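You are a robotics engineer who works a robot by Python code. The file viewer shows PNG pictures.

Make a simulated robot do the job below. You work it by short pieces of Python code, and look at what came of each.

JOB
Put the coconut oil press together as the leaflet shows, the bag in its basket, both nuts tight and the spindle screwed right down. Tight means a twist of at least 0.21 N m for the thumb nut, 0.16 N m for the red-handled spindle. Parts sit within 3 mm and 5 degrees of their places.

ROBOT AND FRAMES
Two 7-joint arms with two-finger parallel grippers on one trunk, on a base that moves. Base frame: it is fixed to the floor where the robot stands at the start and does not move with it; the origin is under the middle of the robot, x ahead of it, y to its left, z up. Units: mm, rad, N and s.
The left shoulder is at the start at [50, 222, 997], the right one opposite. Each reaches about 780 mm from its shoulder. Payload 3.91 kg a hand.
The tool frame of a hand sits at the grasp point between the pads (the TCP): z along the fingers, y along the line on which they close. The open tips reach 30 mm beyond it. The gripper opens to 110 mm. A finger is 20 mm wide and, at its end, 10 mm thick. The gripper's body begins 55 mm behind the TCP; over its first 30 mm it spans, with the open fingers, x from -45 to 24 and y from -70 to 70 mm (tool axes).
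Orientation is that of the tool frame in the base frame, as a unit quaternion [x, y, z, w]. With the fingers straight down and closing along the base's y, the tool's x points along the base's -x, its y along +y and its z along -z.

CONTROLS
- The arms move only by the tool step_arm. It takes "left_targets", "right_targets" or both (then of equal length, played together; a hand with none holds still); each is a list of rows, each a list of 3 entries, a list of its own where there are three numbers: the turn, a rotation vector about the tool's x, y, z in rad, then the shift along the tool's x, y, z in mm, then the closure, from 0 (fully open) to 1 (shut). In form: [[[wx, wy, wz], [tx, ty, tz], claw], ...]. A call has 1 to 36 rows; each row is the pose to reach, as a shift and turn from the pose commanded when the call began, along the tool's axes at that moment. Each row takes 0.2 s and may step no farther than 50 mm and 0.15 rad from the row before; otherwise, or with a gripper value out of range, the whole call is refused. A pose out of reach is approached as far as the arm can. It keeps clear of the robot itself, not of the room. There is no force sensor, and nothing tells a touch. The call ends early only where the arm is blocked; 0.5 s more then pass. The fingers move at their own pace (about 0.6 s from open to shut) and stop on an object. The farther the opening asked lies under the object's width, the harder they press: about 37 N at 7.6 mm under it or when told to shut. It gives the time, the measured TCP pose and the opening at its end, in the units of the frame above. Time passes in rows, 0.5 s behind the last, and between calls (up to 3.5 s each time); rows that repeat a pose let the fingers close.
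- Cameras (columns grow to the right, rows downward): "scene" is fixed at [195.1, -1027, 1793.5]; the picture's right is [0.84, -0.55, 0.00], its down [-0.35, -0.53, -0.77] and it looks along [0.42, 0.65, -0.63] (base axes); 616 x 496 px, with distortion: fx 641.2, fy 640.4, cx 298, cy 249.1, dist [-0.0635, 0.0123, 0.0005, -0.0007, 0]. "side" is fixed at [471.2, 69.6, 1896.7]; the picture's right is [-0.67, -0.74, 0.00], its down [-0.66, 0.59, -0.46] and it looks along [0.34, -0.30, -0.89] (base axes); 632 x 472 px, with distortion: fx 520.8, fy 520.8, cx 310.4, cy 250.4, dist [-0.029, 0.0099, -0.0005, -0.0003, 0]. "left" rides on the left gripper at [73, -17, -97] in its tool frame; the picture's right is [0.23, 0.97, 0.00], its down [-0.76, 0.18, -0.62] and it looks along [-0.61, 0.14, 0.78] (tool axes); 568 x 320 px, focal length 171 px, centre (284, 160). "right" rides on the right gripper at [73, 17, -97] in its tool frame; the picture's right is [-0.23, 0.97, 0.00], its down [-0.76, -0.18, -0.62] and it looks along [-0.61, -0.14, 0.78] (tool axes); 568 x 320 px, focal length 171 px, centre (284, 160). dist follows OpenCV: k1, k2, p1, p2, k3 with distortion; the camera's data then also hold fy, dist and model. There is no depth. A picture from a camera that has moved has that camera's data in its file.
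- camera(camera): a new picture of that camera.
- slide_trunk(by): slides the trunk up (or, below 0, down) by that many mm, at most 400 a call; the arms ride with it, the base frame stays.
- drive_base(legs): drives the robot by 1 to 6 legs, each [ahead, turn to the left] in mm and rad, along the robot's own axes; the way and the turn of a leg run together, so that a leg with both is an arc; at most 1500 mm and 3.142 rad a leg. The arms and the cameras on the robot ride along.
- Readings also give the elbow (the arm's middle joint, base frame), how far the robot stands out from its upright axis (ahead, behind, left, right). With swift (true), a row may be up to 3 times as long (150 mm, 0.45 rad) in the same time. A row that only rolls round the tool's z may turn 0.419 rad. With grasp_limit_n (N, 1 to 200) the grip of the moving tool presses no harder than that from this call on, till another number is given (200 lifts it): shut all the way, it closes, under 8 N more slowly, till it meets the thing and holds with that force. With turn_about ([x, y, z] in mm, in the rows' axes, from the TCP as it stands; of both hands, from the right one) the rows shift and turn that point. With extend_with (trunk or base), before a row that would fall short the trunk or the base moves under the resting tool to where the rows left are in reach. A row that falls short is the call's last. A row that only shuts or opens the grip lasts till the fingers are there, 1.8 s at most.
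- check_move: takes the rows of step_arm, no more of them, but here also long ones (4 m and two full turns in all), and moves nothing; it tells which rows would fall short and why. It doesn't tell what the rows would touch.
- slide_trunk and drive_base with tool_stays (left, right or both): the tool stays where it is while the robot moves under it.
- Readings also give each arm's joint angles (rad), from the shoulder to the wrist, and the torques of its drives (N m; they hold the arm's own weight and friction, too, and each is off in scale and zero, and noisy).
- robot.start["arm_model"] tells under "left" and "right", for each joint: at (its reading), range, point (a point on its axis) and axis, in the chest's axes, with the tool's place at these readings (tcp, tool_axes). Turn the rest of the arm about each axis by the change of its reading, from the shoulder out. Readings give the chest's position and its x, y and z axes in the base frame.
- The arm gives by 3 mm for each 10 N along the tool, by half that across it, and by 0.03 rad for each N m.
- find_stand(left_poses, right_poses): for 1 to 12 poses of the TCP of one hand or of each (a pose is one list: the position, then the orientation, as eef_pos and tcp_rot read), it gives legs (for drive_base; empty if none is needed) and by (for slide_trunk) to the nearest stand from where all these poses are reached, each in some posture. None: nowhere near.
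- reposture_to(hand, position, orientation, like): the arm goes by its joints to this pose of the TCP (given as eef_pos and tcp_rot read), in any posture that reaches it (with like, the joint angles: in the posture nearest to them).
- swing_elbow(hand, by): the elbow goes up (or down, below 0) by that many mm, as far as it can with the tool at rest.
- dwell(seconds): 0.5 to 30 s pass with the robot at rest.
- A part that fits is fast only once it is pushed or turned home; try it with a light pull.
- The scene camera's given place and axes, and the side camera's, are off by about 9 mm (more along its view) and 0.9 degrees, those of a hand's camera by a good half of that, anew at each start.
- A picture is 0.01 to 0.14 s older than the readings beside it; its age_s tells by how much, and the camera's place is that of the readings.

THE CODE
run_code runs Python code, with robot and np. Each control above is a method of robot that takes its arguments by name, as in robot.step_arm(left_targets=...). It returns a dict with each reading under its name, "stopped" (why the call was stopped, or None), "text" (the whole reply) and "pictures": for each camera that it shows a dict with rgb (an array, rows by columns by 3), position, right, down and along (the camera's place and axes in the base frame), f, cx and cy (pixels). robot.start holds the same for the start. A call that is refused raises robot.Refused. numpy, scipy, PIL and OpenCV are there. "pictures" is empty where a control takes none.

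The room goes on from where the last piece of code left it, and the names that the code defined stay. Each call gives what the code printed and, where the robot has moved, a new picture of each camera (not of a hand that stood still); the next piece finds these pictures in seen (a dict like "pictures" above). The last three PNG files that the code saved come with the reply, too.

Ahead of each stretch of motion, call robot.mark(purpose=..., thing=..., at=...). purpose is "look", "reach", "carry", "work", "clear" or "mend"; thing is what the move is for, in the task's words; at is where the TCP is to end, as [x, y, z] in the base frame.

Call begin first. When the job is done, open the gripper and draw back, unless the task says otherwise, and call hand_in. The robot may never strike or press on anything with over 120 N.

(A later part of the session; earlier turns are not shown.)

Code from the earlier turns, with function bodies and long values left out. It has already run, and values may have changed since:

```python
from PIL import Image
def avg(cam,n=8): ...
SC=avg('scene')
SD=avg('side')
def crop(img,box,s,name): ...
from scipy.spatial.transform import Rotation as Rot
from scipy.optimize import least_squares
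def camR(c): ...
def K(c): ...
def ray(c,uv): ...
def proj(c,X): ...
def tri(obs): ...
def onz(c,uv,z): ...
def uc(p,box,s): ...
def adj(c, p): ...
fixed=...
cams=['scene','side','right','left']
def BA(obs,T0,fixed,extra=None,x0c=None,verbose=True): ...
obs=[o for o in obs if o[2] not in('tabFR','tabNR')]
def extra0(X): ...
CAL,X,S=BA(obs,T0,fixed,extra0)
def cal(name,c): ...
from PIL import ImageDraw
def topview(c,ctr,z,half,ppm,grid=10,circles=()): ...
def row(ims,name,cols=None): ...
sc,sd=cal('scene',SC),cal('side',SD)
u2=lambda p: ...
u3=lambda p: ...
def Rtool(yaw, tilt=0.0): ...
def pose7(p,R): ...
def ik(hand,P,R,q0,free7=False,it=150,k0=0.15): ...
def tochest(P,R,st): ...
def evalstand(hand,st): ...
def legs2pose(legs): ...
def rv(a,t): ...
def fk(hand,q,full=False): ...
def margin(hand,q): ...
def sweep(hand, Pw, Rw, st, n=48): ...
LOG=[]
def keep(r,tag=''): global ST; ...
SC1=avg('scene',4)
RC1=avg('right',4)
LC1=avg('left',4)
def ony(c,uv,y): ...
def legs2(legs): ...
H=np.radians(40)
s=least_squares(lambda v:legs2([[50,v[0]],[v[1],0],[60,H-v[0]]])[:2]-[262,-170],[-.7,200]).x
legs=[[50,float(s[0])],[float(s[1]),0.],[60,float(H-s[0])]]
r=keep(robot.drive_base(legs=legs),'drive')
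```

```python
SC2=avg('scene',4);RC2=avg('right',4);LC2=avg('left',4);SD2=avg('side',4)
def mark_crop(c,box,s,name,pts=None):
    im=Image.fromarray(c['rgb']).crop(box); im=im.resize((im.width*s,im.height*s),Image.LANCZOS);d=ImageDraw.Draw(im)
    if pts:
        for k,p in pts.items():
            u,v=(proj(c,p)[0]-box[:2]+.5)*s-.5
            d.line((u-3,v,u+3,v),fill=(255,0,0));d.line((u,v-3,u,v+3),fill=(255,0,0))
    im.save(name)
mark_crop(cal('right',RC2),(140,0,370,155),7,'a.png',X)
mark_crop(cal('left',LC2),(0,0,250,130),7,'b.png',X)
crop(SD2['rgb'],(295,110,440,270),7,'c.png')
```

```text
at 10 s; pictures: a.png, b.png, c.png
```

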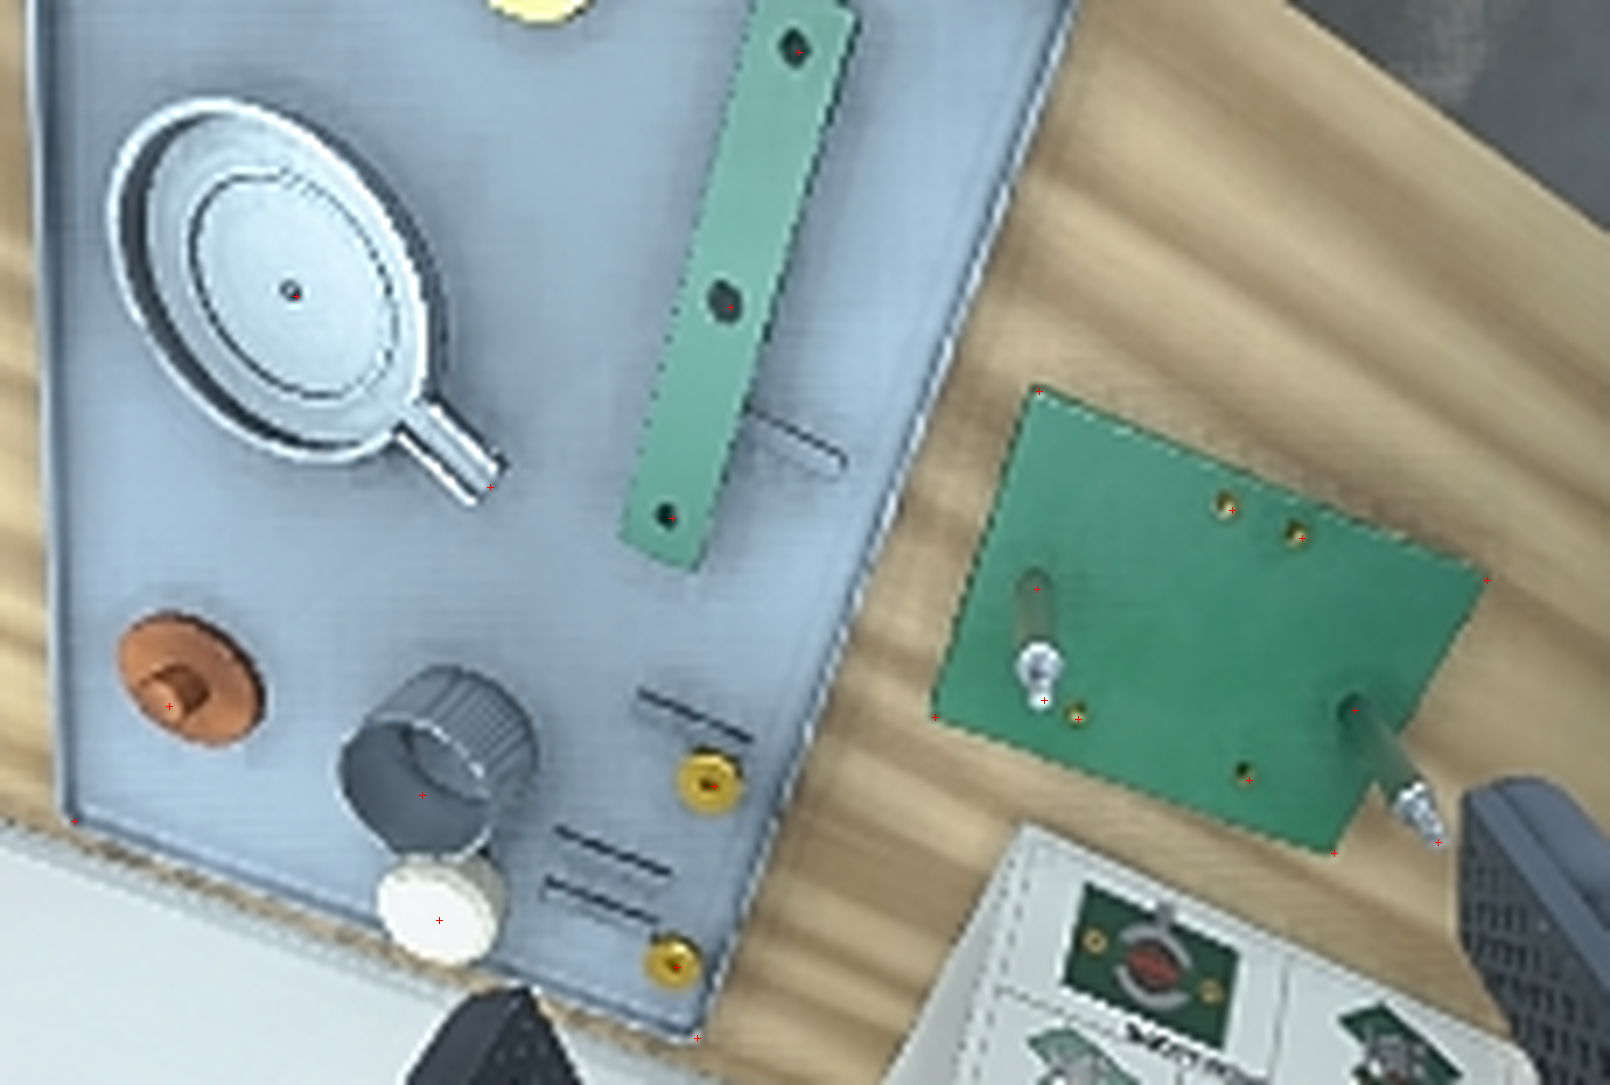

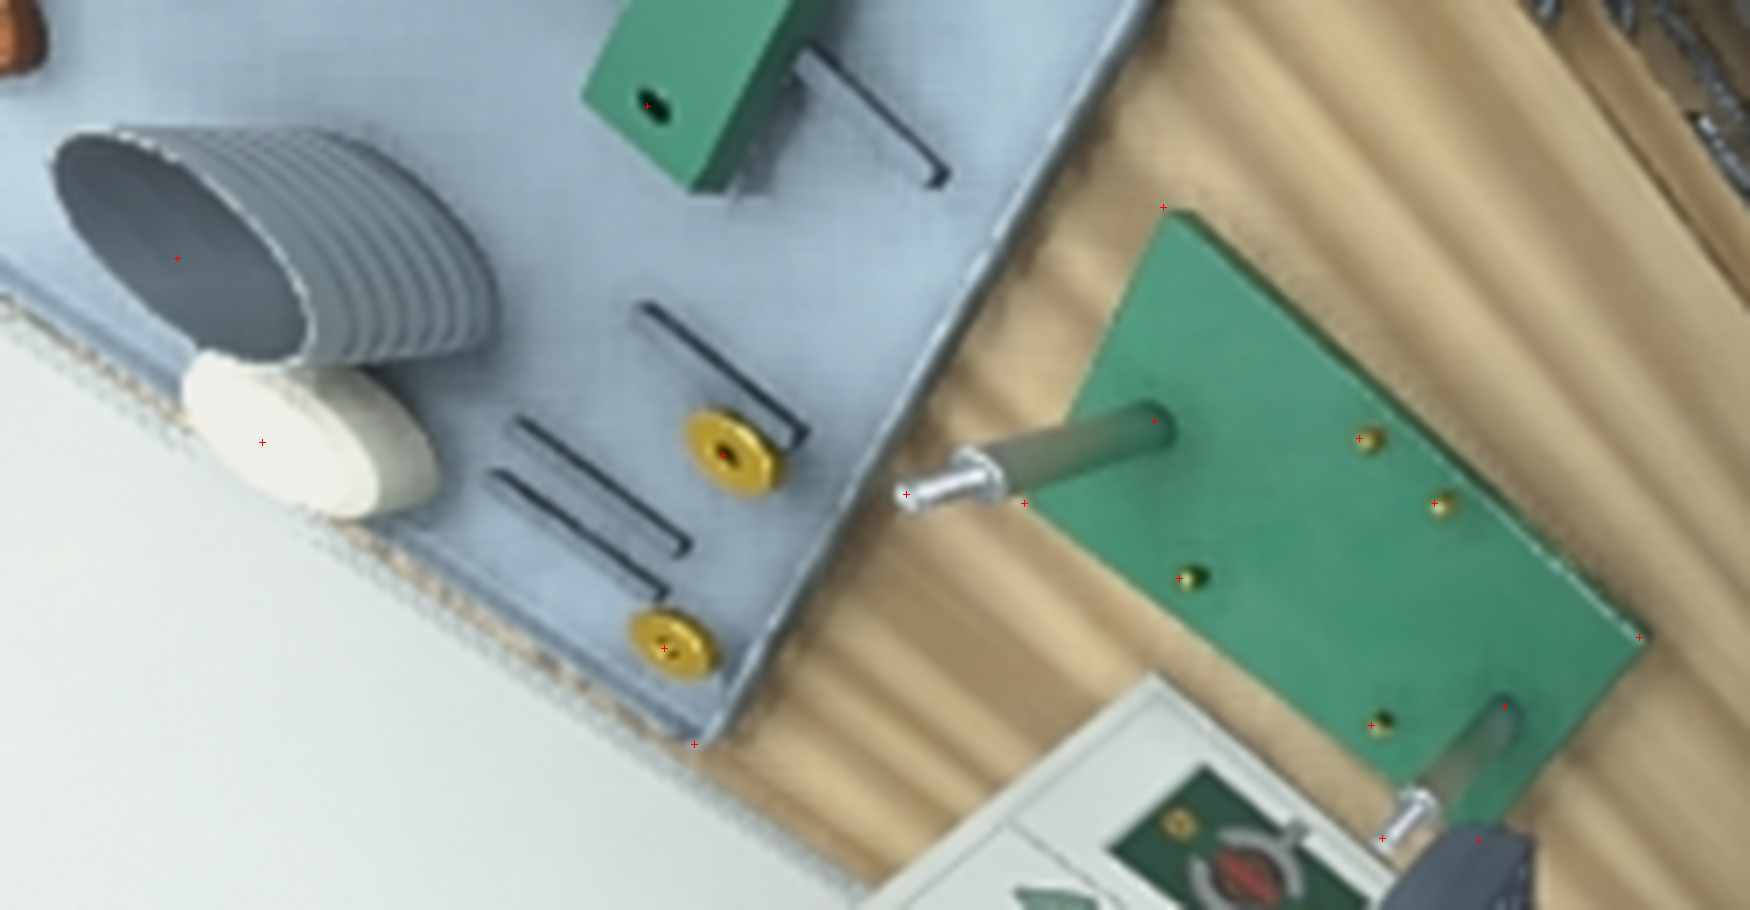

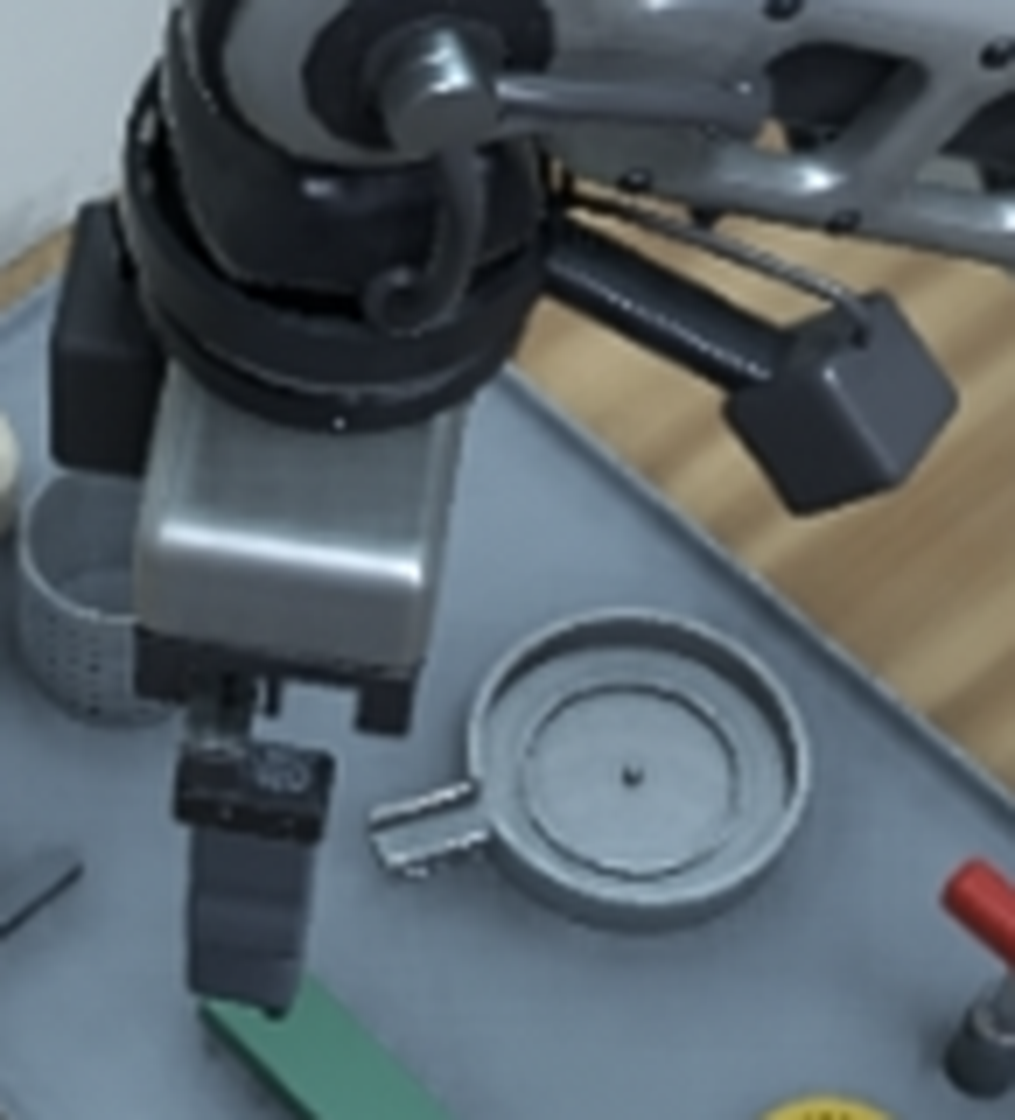

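```python
def addobs(name,c,box,s,d,sig=.35):
    for k,p in d.items(): obs.append((name,c,k,uc(p,box,s),sig*(2.5 if k in('plunger','bag','basket','tFR','tFL') else 1)))
addobs('right',RC2,(140,0),7,dict(barN=(794,46),barC=(724,301),barF=(667,515),panpin=(290,291),nut1=(709,784),nut2=(672,965),cFR=(1035,385),cFL=(1489,577),cBL=(1333,856),cBR=(930,715),pinFR=(1227,507),pinFL=(1297,536),pinBR=(1077,717),pinBL=(1245,778),postRtop=(1041,700),postLtop=(1436,840),plunger=(163,703),bag=(434,918),basket=(417,792),tFR=(68,820),tFL=(694,1038)))
addobs('left',LC2,(0,0),7,dict(barF=(654,106),nut1=(727,454),nut2=(668,648),cFR=(1167,209),cFL=(1648,637),cBR=(1027,503),pinFR=(1366,439),pinFL=(1441,504),pinBR=(1186,579),pinBL=(1378,725),postRtop=(908,496),postLtop=(1388,838),basket=(180,249)))
addobs('right',RC1,(225,120),9,dict(plate=(459,288),barN=(672,254),barC=(702,400),barF=(727,527),panpin=(418,535),nut1=(841,637),cFR=(949,298),cBR=(995,514),pinFR=(1169,283),pinBR=(1127,466)))
addobs('left',LC1,(90,95),7,dict(plate=(416,232),barN=(602,275),cFL=(1221,443),cBL=(1206,614),pinFR=(1003,448),pinFL=(1061,455),pinBR=(963,575),pinBL=(1104,587),nut1=(742,635)))
def meas(r,hand='right'):
    return np.array(r[hand+'_eef_pos'],float),Rot.from_quat(r[hand+'_tcp_rot']).as_matrix()
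p,R=meas(ST);fixed['fE']=p+R@[0,65,30];obs.append(('side',SD2,'fE',uc((241,1001),(295,110),7),1))
from scipy.sparse import lil_matrix
def BA(obs,T0,fixed,extra=None,x0c=None,verbose=True):
    names=[k for k in T0 if any(o[2]==k for o in obs) and k not in fixed]
    groups={}
    for o in obs: groups.setdefault(id(o[1]),[]).append(o)
    G=list(groups.values());mov=[i for i,g in enumerate(G) if g[0][0] in('left','right')];n0=24+6*len(mov)
    sc6=np.array([.001]*3+[1]*3)
    def unpack(x):
        return {c:x[6*i:6*i+6]*sc6 for i,c in enumerate(cams)},{**{k:x[n0+3*i:n0+3+3*i] for i,k in enumerate(names)},**fixed},{gi:x[24+6*j:30+6*j]*sc6 for j,gi in enumerate(mov)}
    def f(x):
        C,X,V=unpack(x);r=[]
        for gi,g in enumerate(G):
            c=adj(g[0][1],C[g[0][0]]+V.get(gi,0))
            pr=proj(c,[X[o[2]] for o in g])
            r+=list(((pr-np.array([o[3] for o in g]))/np.array([[o[4]] for o in g])).ravel())
        for c in cams:
            k=1 if c in('scene','side') else .55
            r+=list(C[c][:3]/(0.013*k))+list(C[c][3:]/(np.array([6,6,10])*k))
        for v in V.values(): r+=list(v/np.array([.001]*3+[.6]*3))
        if extra: r+=extra(X)
        return np.array(r)
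    x0=np.concatenate([np.zeros(24) if x0c is None else np.concatenate([x0c[c]/sc6 for c in cams]),np.zeros(6*len(mov))]+[T0[k] for k in names])
    s=least_squares(f,x0,loss='soft_l1',f_scale=2,max_nfev=25)
    C,X,V=unpack(s.x)
    cov=np.linalg.inv(s.jac.T@s.jac); sd=np.sqrt(np.diag(cov))
    if verbose:
        for i,c in enumerate(cams): print(c,np.degrees(C[c][:3]),C[c][3:],'+-',np.degrees(sd[6*i:6*i+3]*.001),sd[6*i+3:6*i+6])
        print('views',[V[k][3:].round(1).tolist() for k in V])
        for gi,g in enumerate(G):
          for o in g:
            e=proj(adj(o[1],C[o[0]]+V.get(gi,0)),X[o[2]])[0]-o[3]
            if np.linalg.norm(e)>2.5*o[4]: print('res',gi,o[0],o[2],e)
    return C,X,{k:sd[n0+3*i:n0+3+3*i] for i,k in enumerate(names)}
CAL,X,S=BA(obs,X,fixed,extra0,CAL)
for k in S: print(k,X[k],S[k])
sc,sd=cal('scene',SC),cal('side',SD)
row([topview(c,(805,-450),882,85,4) for c in (sc,sd,cal('right',RC2))],'a.png')
```

```text
scene [ 1.58  1.01 -0.31] [-2.86 -2.44  2.56] +- [0.17 0.15 0.16] [3.05 3.26 4.12]
side [ 0.01 -0.79 -0.17] [-1.73 -0.15  1.53] +- [0.18 0.19 0.13] [2.77 2.46 2.28]
right [ 0.17 -0.24  0.04] [ 2.28 -2.8   0.86] +- [0.14 0.16 0.15] [1.16 1.17 1.93]
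left [-0.11  0.16  0.21] [-0.75 -2.05 -1.89] +- [0.16 0.17 0.15] [1.55 1.9  2.02]
views [[-0.3, 0.0, -0.1], [0.1, 0.2, -0.0], [0.2, -0.0, 0.1], [-0.4, 0.0, 0.1], [0.1, -0.1, 0.0], [0.2, -0.3, -0.1]]
postLtop [ 759.93  -14.32 1011.23] [1.26 1.26 1.94]
postRtop [ 774.18 -170.24 1011.36] [1.33 1.31 1.92]
postLbase [759.92 -14.28 874.71] [1.29 1.29 2.25]
postRbase [ 774.18 -170.21  874.71] [1.36 1.34 2.24]
pinBL [804.77 -46.51 888.48] [1.54 1.46 2.2 ]
pinBR [ 812.63 -131.08  888.54] [1.59 1.48 2.19]
pinFL [707.12 -81.58 888.5 ] [1.3  1.28 2.18]
pinFR [ 709.97 -113.34  888.41] [1.31 1.28 2.18]
cBL [824.3   17.77 874.73] [1.66 1.61 2.25]
cFL [688.66   4.74 874.67] [1.29 1.3  2.24]
cFR [ 706.7  -201.83  874.64] [1.38 1.37 2.22]
cBR [ 843.92 -189.56  874.61] [1.74 1.59 2.24]
barN [ 651.22 -318.38  879.46] [1.35 1.46 2.02]
barC [ 729.29 -318.57  885.75] [1.51 1.57 2.16]
barF [ 807.45 -318.65  890.86] [1.68 1.67 2.19]
nut1 [ 918.43 -273.01  875.68] [2.03 1.81 2.45]
nut2 [1025.13 -262.83  874.98] [2.43 2.01 2.65]
panpin [ 797.67 -471.8   870.18] [1.88 2.   2.26]
plate [ 654.26 -412.38  869.69] [1.52 1.67 2.08]
plunger [ 973.5  -500.55  895.31] [2.81 2.52 3.08]
bag [1033.13 -376.24  896.23] [3.01 2.45 3.33]
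basket [ 950.08 -384.86  926.9 ] [2.48 2.18 2.68]
hN [ 623.76 -480.52  942.01] [1.81 2.   2.6 ]
hF [ 681.15 -482.01  940.95] [1.97 2.11 2.7 ]
tNL [ 598.01 -239.6   871.56] [1.47 1.56 2.22]
tFL [1068.38 -240.69  871.54] [2.81 2.47 2.23]
tFR [1069.32 -553.57  871.55] [3.16 2.81 2.23]
tNR [ 596.7  -551.16  871.52] [1.78 2.14 2.21]
spout [ 832.68 -392.87  873.3 ] [2.4  2.26 3.16]
tabNL [582.59 358.34 855.6 ] [ 6.08 15.02 10.48]
at 10 s; pictures: none, as the robot has not moved
```

View /workdir/runs/start0/a.png

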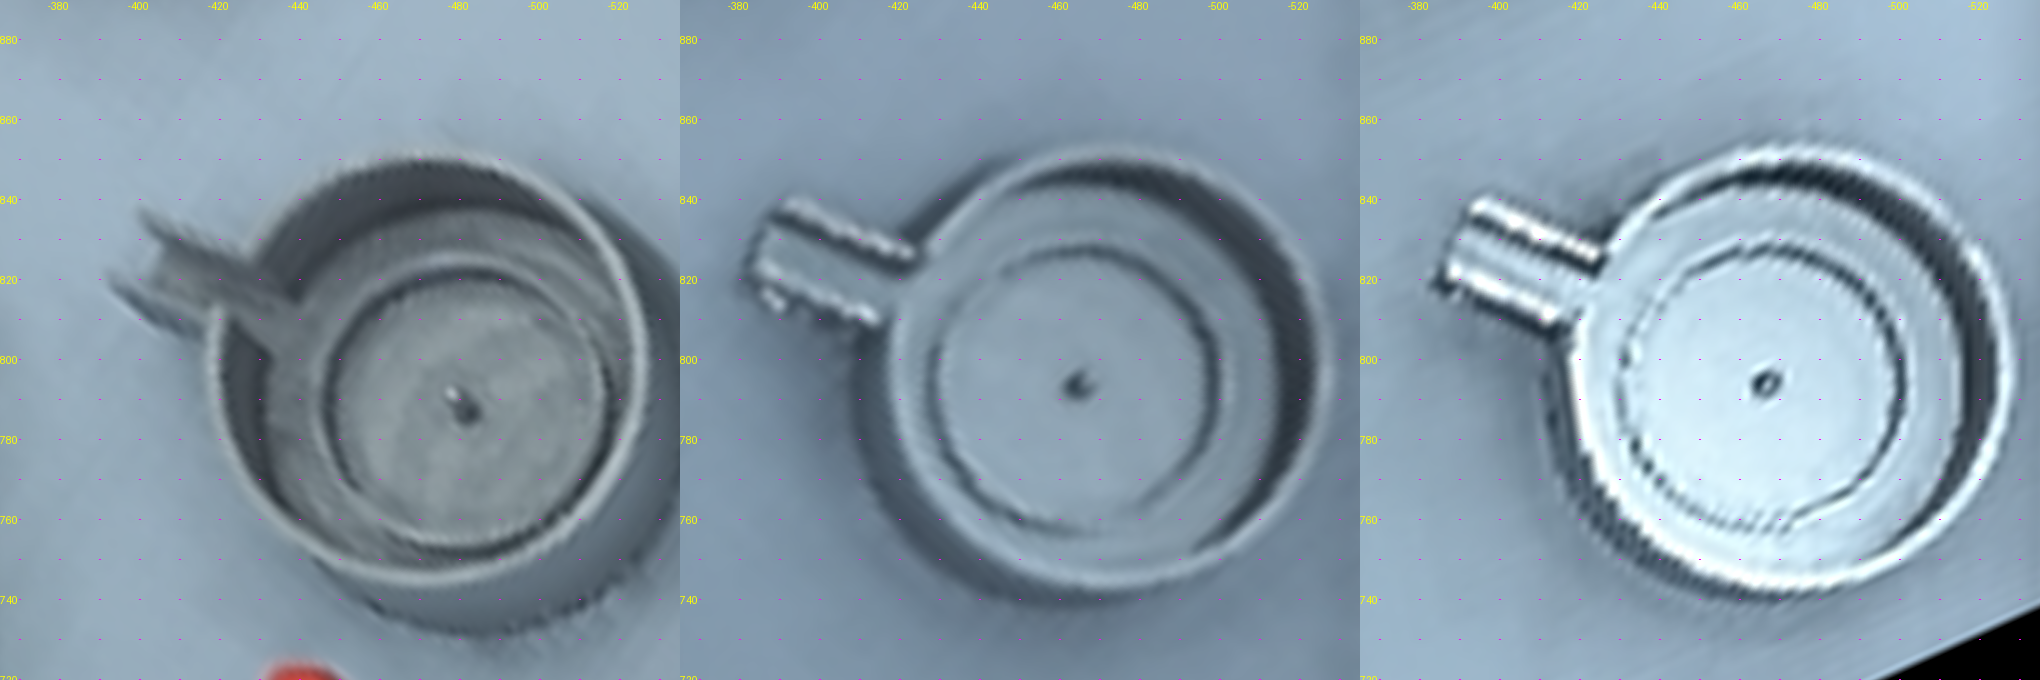

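```python
class Cmd: pass
CMD=Cmd()
def Rw(yaw,lean=(0,0)):
    # lean: rotation vector (deg) about world x,y applied after the yaw
    return Rot.from_rotvec(np.radians([lean[0],lean[1],0])).as_matrix()@Rtool(yaw)
def decomp(R,yaw_near):
    z=R[:,2];ax=np.cross([0,0,-1],z);s=np.linalg.norm(ax);v=ax/s*np.arcsin(s) if s>1e-9 else np.zeros(3)
    M=Rot.from_rotvec(-v).as_matrix()@R;yaw=np.degrees(np.arctan2(-M[0,1],M[1,1]))
    return yaw+360*round((yaw_near-yaw)/360),np.degrees(v[:2])
def sync(yaw_near=None):
    p,R=meas(ST);CMD.p=p;CMD.yaw,CMD.lean=decomp(R,CMD.yaw if yaw_near is None else yaw_near)
sync(38);CMD.gap=110.
def W(p=None,yaw=None,gap=None,lean=None,r=40,v=None): return dict(p=p,yaw=yaw,gap=gap,lean=lean,r=r,v=v)
def plan(wps,v=.93,acc=.33):
    S=[np.r_[CMD.p,CMD.yaw,CMD.lean,CMD.gap]];rs=[0];vs=[]
    for w in wps:
        s=S[-1].copy()
        if w['p'] is not None: s[:3]=w['p']
        if w['yaw'] is not None: s[3]=w['yaw']
        if w['lean'] is not None: s[4:6]=w['lean']
        if w['gap'] is not None: s[6]=w['gap']
        S.append(s);rs.append(w['r']);vs.append(w['v'] or v)
    cost=lambda d:max(np.linalg.norm(d[:3])/50,np.linalg.norm(d[3:6])/8.594,1e-6)
    pts=[S[0]];vv=[vs[0]]
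    def seg(a,b,sp):
        for t in np.linspace(0,1,21)[1:]: pts.append(a+(b-a)*t);vv.append(sp)
    for i in range(1,len(S)):
        if i<len(S)-1 and rs[i]>0:
            c1,c2=cost(S[i]-S[i-1]),cost(S[i+1]-S[i]);a=S[i]+(S[i-1]-S[i])*min(.5,rs[i]/50/c1);b=S[i]+(S[i+1]-S[i])*min(.5,rs[i]/50/c2)
            seg(pts[-1],a,vs[i-1])
            for t in np.linspace(0,1,21)[1:]: pts.append((1-t)**2*a+2*t*(1-t)*S[i]+t*t*b);vv.append(vs[i-1]*(1-t)+vs[i]*t)
        else: seg(pts[-1],S[i],vs[i-1])
    pts=np.array(pts);ds=np.array([cost(d) for d in np.diff(pts,axis=0)]);sp=np.array(vv,float);sp[0]=sp[-1]=0.02
    for i in range(1,len(sp)): sp[i]=min(sp[i],np.sqrt(sp[i-1]**2+2*acc*ds[i-1]))
    for i in range(len(sp)-2,-1,-1): sp[i]=min(sp[i],np.sqrt(sp[i+1]**2+2*acc*ds[i]))
    t=np.r_[0,np.cumsum(ds/((sp[1:]+sp[:-1])/2))];n=max(1,int(np.ceil(t[-1])))
    tt=np.arange(1,n+1)*t[-1]/n
    return np.array([np.interp(tt,t,pts[:,k]) for k in range(7)]).T
def torows(states):
    R0=Rw(CMD.yaw,CMD.lean);rows=[];prev=np.zeros(3)
    for s in states:
        w=Rot.from_matrix(R0.T@Rw(s[3],s[4:6])).as_rotvec();a=np.linalg.norm(w)
        if a>1e-9:
            c=[w*(1+2*np.pi*k/a) for k in (-1,0,1)];w=min(c,key=lambda x:np.linalg.norm(x-prev))
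        prev=w
        rows.append([w.tolist(),(R0.T@(s[:3]-CMD.p)).tolist(),float(np.clip(1-s[6]/110,0,1))])
    return rows
def report(r):
    p,R=meas(r);y,l=decomp(R,CMD.yaw)
    print(f"t={r['time_s']} stop={r['stopped']} pos={p} d={p-CMD.p} yaw={y:.2f} dyaw={y-CMD.yaw:.2f} lean={l} gap={r['right_finger_gap']} chest={r['chest position']}\n  q={r['right_joint angles']} tq={r['right_joint torques']} el={r['right_elbow']}")
def run(states,quiet=False,**kw):
    states=np.atleast_2d(states);n=len(states);k=int(np.ceil(n/36));r=None
    for ch in np.array_split(states,k):
        r=robot.step_arm(right_targets=torows(ch),**kw);s=ch[-1]
        CMD.p,CMD.yaw,CMD.lean,CMD.gap=s[:3].copy(),s[3],s[4:6].copy(),s[6]
        keep(r,('arm',s.copy()))
        if r['stopped']: print('STOPPED',r['text']);break
    if not quiet: print(n,'rows');report(r)
    return r
def go(*wps,v=.93,acc=.33,quiet=False,**kw): return run(plan(wps,v,acc),quiet,**kw)
def check(*wps):
    st=plan(wps);idx=np.unique(np.linspace(0,len(st)-1,min(len(st),36)).round().astype(int))
    r=robot.check_move(right_targets=torows(st[idx]));print(len(st),'rows:',r['text']);return r
def cur(): return np.r_[CMD.p,CMD.yaw,CMD.lean,CMD.gap]
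def grip(gap,n=1,**kw):
    s=cur();s[6]=gap;return run([s]*n,**kw)
print(cur())
wp=[W((776,-521,965),-203.7,22,(0,0))]
check(*wp,W((776,-521,902)),W((776,-521,960)))
```

```text
[ 717.6  -209.1  1325.3    37.7     0.04   -0.11  110.  ]
35 rows: every row is in reach
at 10 s; pictures: scene, side
```

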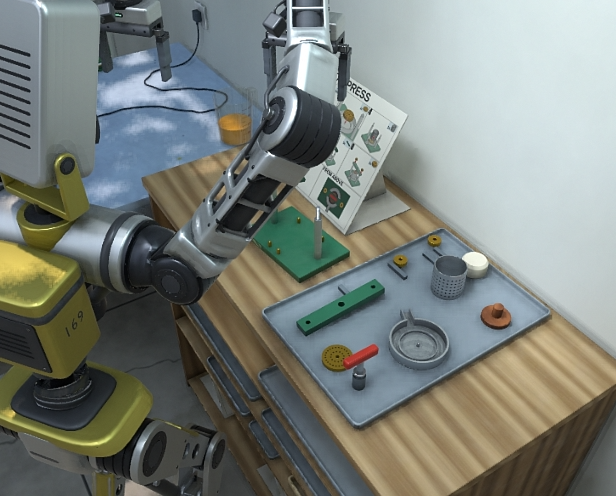

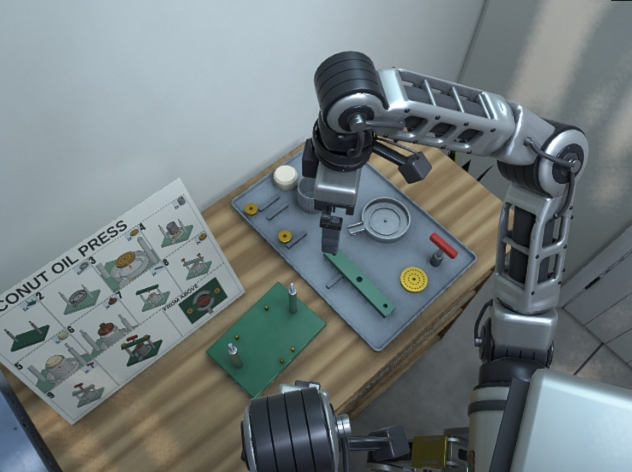

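```python
check(*wp,W((776,-521,902)),W((776,-521,1060)),W((821,-87,1060),-84.8),W((821,-87,915)))
robot.mark(purpose='reach',thing='drip pan of the press',at=[776,-521,902])
r=go(W((776,-521,1020),-190,22,(0,0),r=60),W((776,-521,960),-203.7))
```

```text
54 rows: every row is in reach
33 rows
t=16.6 stop=None pos=[ 775.6 -522.   960.1] d=[-0.4 -1.   0.1] yaw=-203.77 dyaw=-0.07 lean=[0.14 0.09] gap=22.2 chest=[254.5, -174.3, 1136.8]
  q=[0.38, 2.26, -1.084, 1.775, -0.937, 0.963, 0.571] tq=[0.27, 9.44, 6.09, -2.12, -0.09, 0.02, -0.06] el=[531.2, -546.2, 1303.6]
at 17 s; pictures: scene, right, side
```

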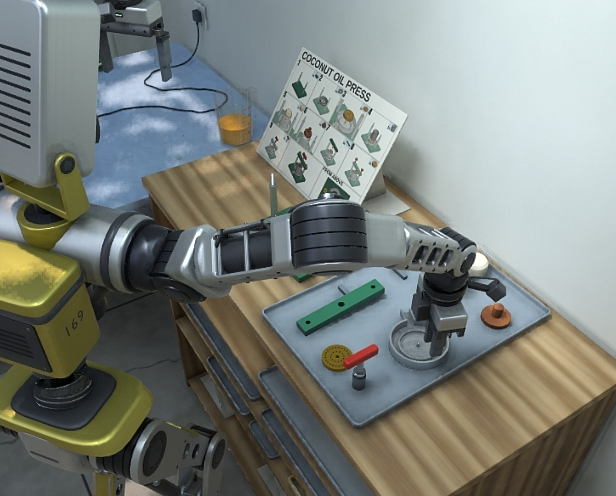

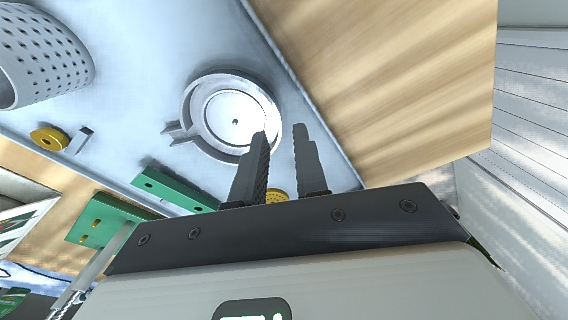

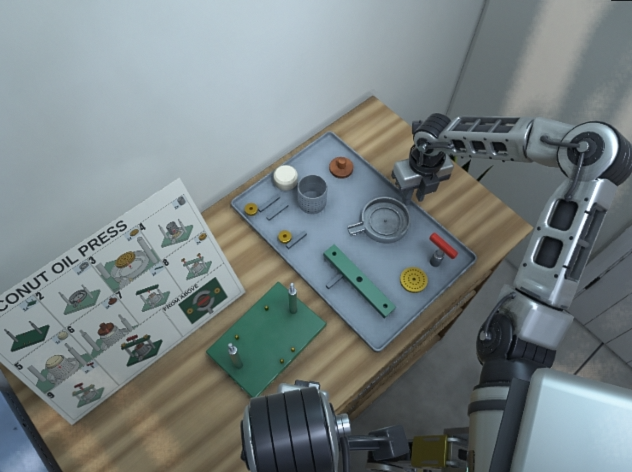

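```python
RC3=avg('right',4);SC3=avg('scene',4);SD3=avg('side',4);ST3=ST
def circ(x,y,z,r,n=72,a0=0,a1=360):
    a=np.radians(np.linspace(a0,a1,n,endpoint=(a1-a0)<360));return np.c_[x+r*np.cos(a),y+r*np.sin(a),np.full(n,z)]
def fingers(r=None,gap=None):
    r=r or ST;p,R=meas(r);g=(r['right_finger_gap'] if gap is None else gap)/2
    return np.array([p+R@[x,s*(g+t),30] for s in(1,-1) for x in (10,-10) for t in (0,10)])
def over(c,box,s,name=None,sets=(),crosses=(),gamma=1):
    a=c['rgb'] if gamma==1 else (255*(c['rgb']/255.)**gamma).astype(np.uint8)
    im=Image.fromarray(a).crop(box); im=im.resize((im.width*s,im.height*s),Image.LANCZOS);d=ImageDraw.Draw(im)
    cols=[(255,0,0),(0,255,0),(255,0,255),(0,120,255),(255,160,0)]
    for i,P in enumerate(sets):
        for u,v in (proj(c,P)-box[:2]+.5)*s-.5: d.rectangle((u-.8,v-.8,u+.8,v+.8),fill=cols[i%5])
    if len(crosses):
      for u,v in (proj(c,np.array(crosses))-box[:2]+.5)*s-.5:
        d.line((u-4,v,u+4,v),fill=(255,0,0));d.line((u,v-4,u,v+4),fill=(255,0,0))
    if name: im.save(name)
    return im
pc=X['panpin'][:2]
over(cal('right',RC3),(140,55,340,225),7,'a.png',[circ(*pc,882,55.5),circ(*pc,882,52.5),circ(*pc,868,36),circ(*pc,861,55.5)],list(fingers())+list(X.values()))
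over(cal('right',RC3),(0,110,170,300),7,'b.png',[],list(X.values()))
row([over(cal('scene',SC3),(380,270,480,380),7,None,[],fingers(),.7),over(cal('side',SD3),(360,130,460,240),7,None,[],fingers(),.7)],'c.png')
```

```text
at 17 s; pictures: a.png, b.png, c.png
```

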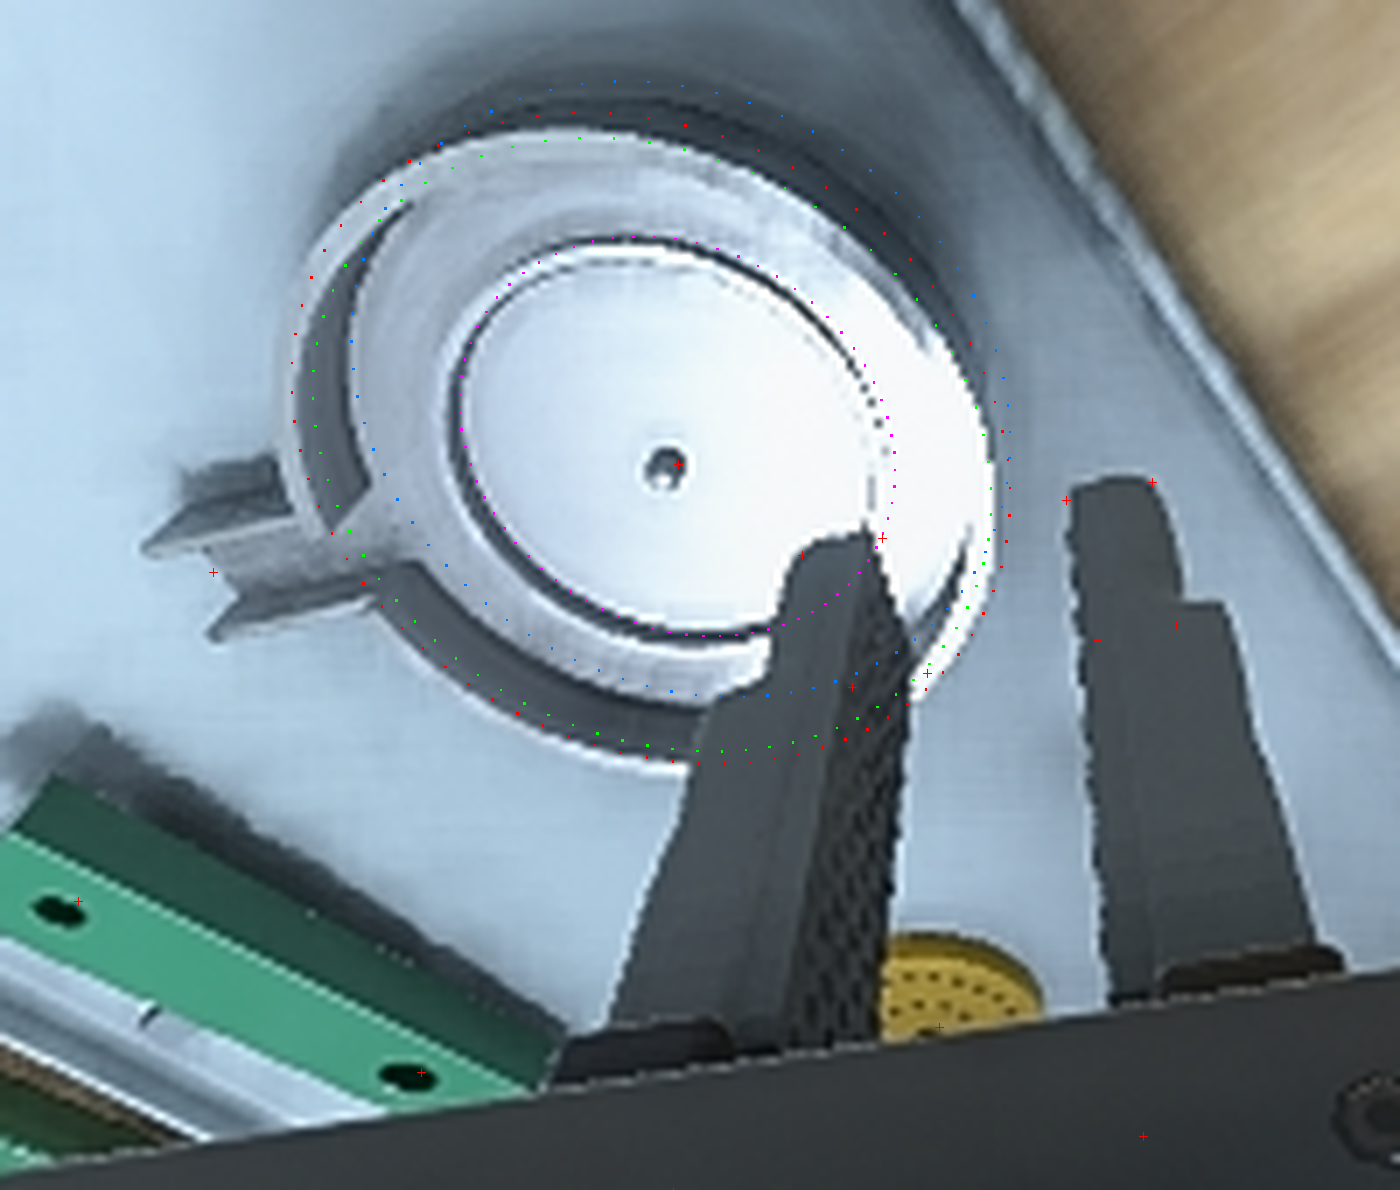

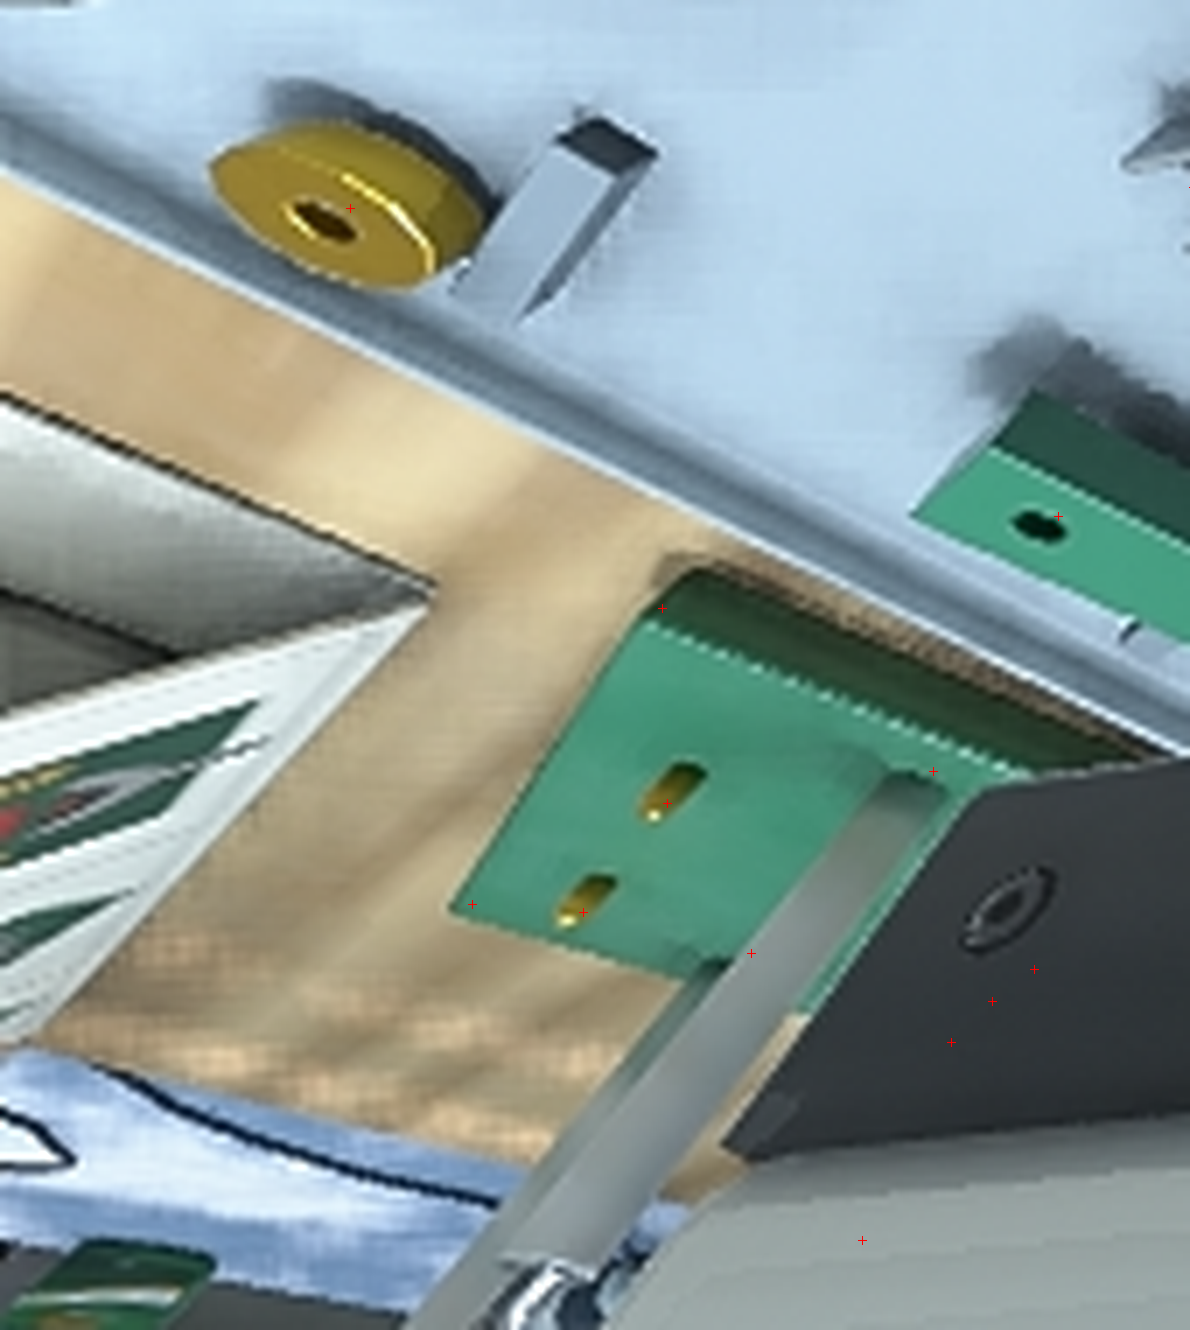

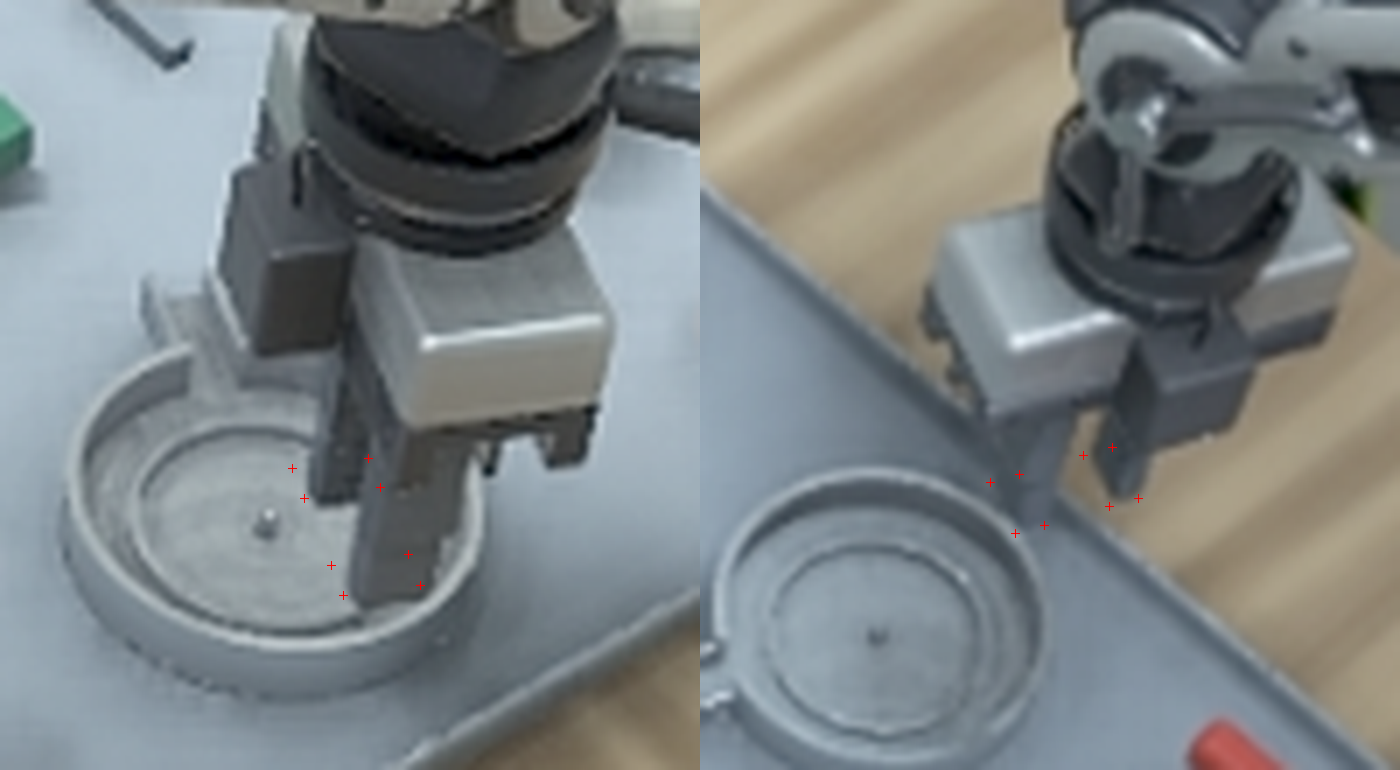

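```python
addobs('right',RC3,(140,55),7,dict(barF=(60,912),barC=(408,1077)),.3)
addobs('right',RC3,(140,55),7,dict(panpin=(665,471)),.6)
addobs('right',RC3,(0,110),7,dict(nut1=(322,219)),.3)
addobs('right',RC3,(0,110),7,dict(cBR=(640,622),cBL=(449,909),pinBR=(655,812),pinBL=(570,917)),.6)
p,R=meas(ST3);fixed['fF']=p+R@[0,21.1,30];obs.append(('scene',SC3,'fF',uc((389,603),(380,270),7),.8))
CAL,X,S=BA(obs,X,fixed,extra0,CAL)
for k in S: print(k,X[k],S[k])
sc,sd=cal('scene',SC),cal('side',SD)
from scipy.ndimage import map_coordinates, gaussian_filter1d
def sample(c,P,ch=None):
    uv=proj(c,P.reshape(-1,3));img=c['rgb'].astype(float)
    img=img.mean(2) if ch is None else img@np.array(ch,float)
    ok=(uv[:,0]>1)&(uv[:,1]>1)&(uv[:,0]<img.shape[1]-2)&(uv[:,1]<img.shape[0]-2)
    v=map_coordinates(img,[uv[:,1],uv[:,0]],order=3,mode='nearest');v[~ok]=np.nan
    return v.reshape(P.shape[:-1])
def edges(c,P,N,w,pol,ch=None,thr=4):
    s=np.linspace(-w,w,41);Q=P[:,None,:]+s[None,:,None]*N[:,None,:];v=sample(c,Q,ch)
    g=gaussian_filter1d(v,1.5,axis=1,order=1,mode='nearest')/(s[1]-s[0]);g=np.abs(g) if pol==0 else g*pol;out=[]
    for i in range(len(P)):
        if np.isnan(g[i]).any(): continue
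        k=g[i].argmax()
        if 1<k<39 and g[i,k]>thr:
            a,b,d=g[i,k-1:k+2];out.append(P[i]+N[i]*(s[k]+(s[1]-s[0])*.5*(a-d)/(a-2*b+d)))
    return np.array(out)
def fitcirc(c,x,y,z,r,pol,arcs=((0,360),),w=2.5,ch=None,fixr=False,thr=4,it=2):
    for _ in range(it):
        P=np.vstack([circ(x,y,z,r,max(4,int(abs(b-a)/3)),a,b) for a,b in arcs]);N=(P-[x,y,z])/r
        E=edges(c,P,N,w,pol,ch,thr)
        f=lambda v:np.hypot(E[:,0]-v[0],E[:,1]-v[1])-(r if fixr else v[2])
        s=least_squares(f,[x,y,r],loss='cauchy',f_scale=.3);x,y=s.x[:2];r=r if fixr else s.x[2];w=max(1.2,w*.6)
    return np.array([x,y,r]),np.median(np.abs(s.fun)),len(E),E
rc3=cal('right',RC3);pc=X['panpin'][:2]
row([topview(c,(805,-455),883,80,4,circles=[(*pc,55.5)]) for c in (sc,sd,rc3)],'a.png')
```

```text
scene [ 1.44  1.03 -0.2 ] [-3.37 -0.88  6.1 ] +- [0.13 0.13 0.11] [2.79 2.75 2.36]
side [ 0.05 -0.64 -0.13] [-0.11 -0.56  1.53] +- [0.13 0.13 0.11] [2.36 2.18 1.92]
right [ 0.25 -0.41  0.07] [ 2.18 -2.9   1.25] +- [0.11 0.1  0.09] [0.83 1.01 1.31]
left [-0.06  0.09  0.27] [-0.62 -1.66 -2.08] +- [0.15 0.15 0.12] [1.5  1.84 1.79]
views [[-0.3, 0.0, -0.1], [0.1, 0.2, 0.0], [0.3, 0.0, -0.2], [-0.4, 0.1, 0.0], [0.1, -0.1, 0.1], [0.2, -0.3, -0.1], [0.0, -0.0, 0.2]]
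postLtop [ 759.52  -13.35 1012.48] [0.85 0.86 1.48]
postRtop [ 773.93 -168.96 1012.61] [0.75 0.73 1.46]
postLbase [759.51 -13.3  876.58] [0.88 0.9  1.52]
postRbase [ 773.92 -168.92  876.58] [0.79 0.78 1.52]
pinBL [804.43 -45.26 889.83] [0.88 0.91 1.49]
pinBR [ 812.22 -129.65  889.94] [0.83 0.84 1.48]
pinFL [707.02 -80.41 889.89] [0.79 0.81 1.49]
pinFR [ 709.91 -112.09  889.8 ] [0.76 0.76 1.48]
cBL [824.26  19.13 876.57] [1.03 1.11 1.52]
cFL [688.37   5.69 876.51] [0.88 0.91 1.51]
cFR [ 706.66 -200.41  876.46] [0.73 0.74 1.5 ]
cBR [ 843.59 -187.75  876.56] [0.83 0.86 1.5 ]
barN [ 651.61 -316.81  880.71] [0.69 0.7  1.47]
barC [ 729.63 -316.82  886.83] [0.67 0.71 1.44]
barF [ 807.3  -316.69  892.62] [0.68 0.76 1.41]
nut1 [ 918.02 -270.94  877.66] [0.77 0.87 1.44]
nut2 [1024.49 -260.62  876.86] [1.28 1.04 1.94]
panpin [ 797.87 -469.6   871.37] [0.78 0.78 1.54]
plate [ 654.67 -410.58  871.02] [0.81 0.78 1.52]
plunger [ 973.34 -497.8   896.72] [1.89 1.45 2.62]
bag [1032.61 -373.74  897.94] [2.12 1.55 2.87]
basket [ 949.71 -382.56  928.45] [1.62 1.28 2.17]
hN [ 624.2  -478.7   943.02] [1.36 1.37 2.28]
hF [ 681.47 -480.07  942.02] [1.48 1.42 2.37]
tNL [ 598.27 -238.36  872.9 ] [1.17 1.14 1.66]
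tFL [1068.01 -238.36  872.89] [1.88 1.68 1.68]
tFR [1069.16 -550.46  872.9 ] [1.88 1.58 1.67]
tNR [ 597.35 -549.04  872.86] [1.11 1.21 1.65]
spout [ 832.67 -390.72  874.82] [1.76 1.54 2.74]
tabNL [583.57 362.89 854.65] [ 5.97 14.84 10.1 ]
at 17 s; pictures: a.png
```

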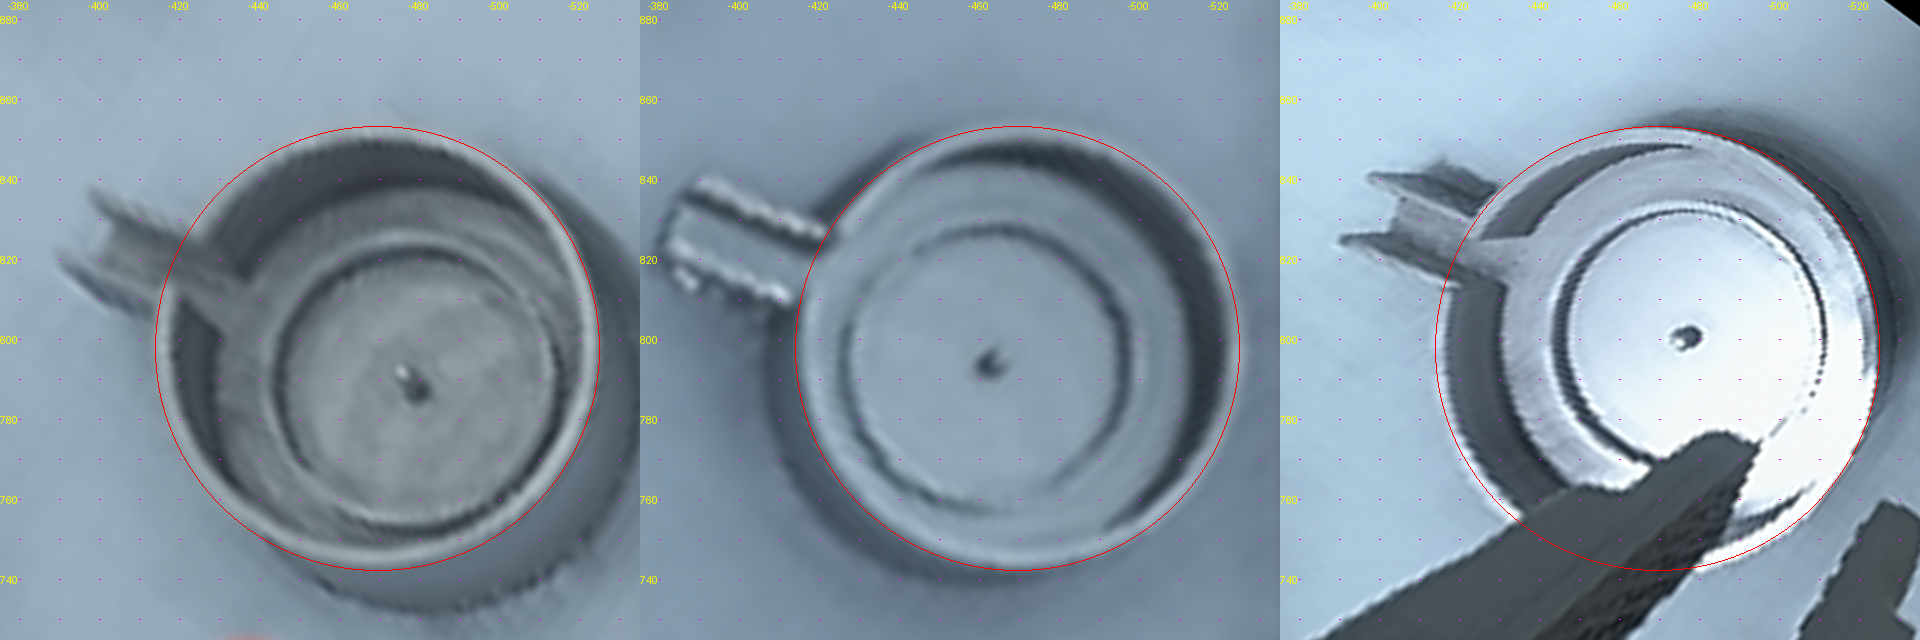

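```python
robot.mark(purpose='reach',thing='drip pan of the press',at=[776.5,-519,900])
st=plan([W((776.7,-518.5,930),gap=11),W((776.7,-518.5,900),v=.4)])
s=st[-1].copy();s2=s.copy();s2[6]=0
r=run(np.vstack([st,s,s2]))
RC4=avg('right',3)
crop(RC4['rgb'],(100,20,380,230),5,'a.png')
```

```text
6 rows
t=18.3 stop=None pos=[ 775.5 -520.1  900.6] d=[-1.2 -1.6  0.6] yaw=-203.65 dyaw=0.05 lean=[0.14 0.09] gap=3.8 chest=[254.5, -174.3, 1136.8]
  q=[0.319, 2.145, -1.138, 1.768, -1.007, 0.82, 0.616] tq=[1.36, 9.93, 5.28, -1.64, 0.08, 0.09, 0.05] el=[561.4, -550.6, 1278.8]
at 18 s; pictures: scene, right, side, a.png
```

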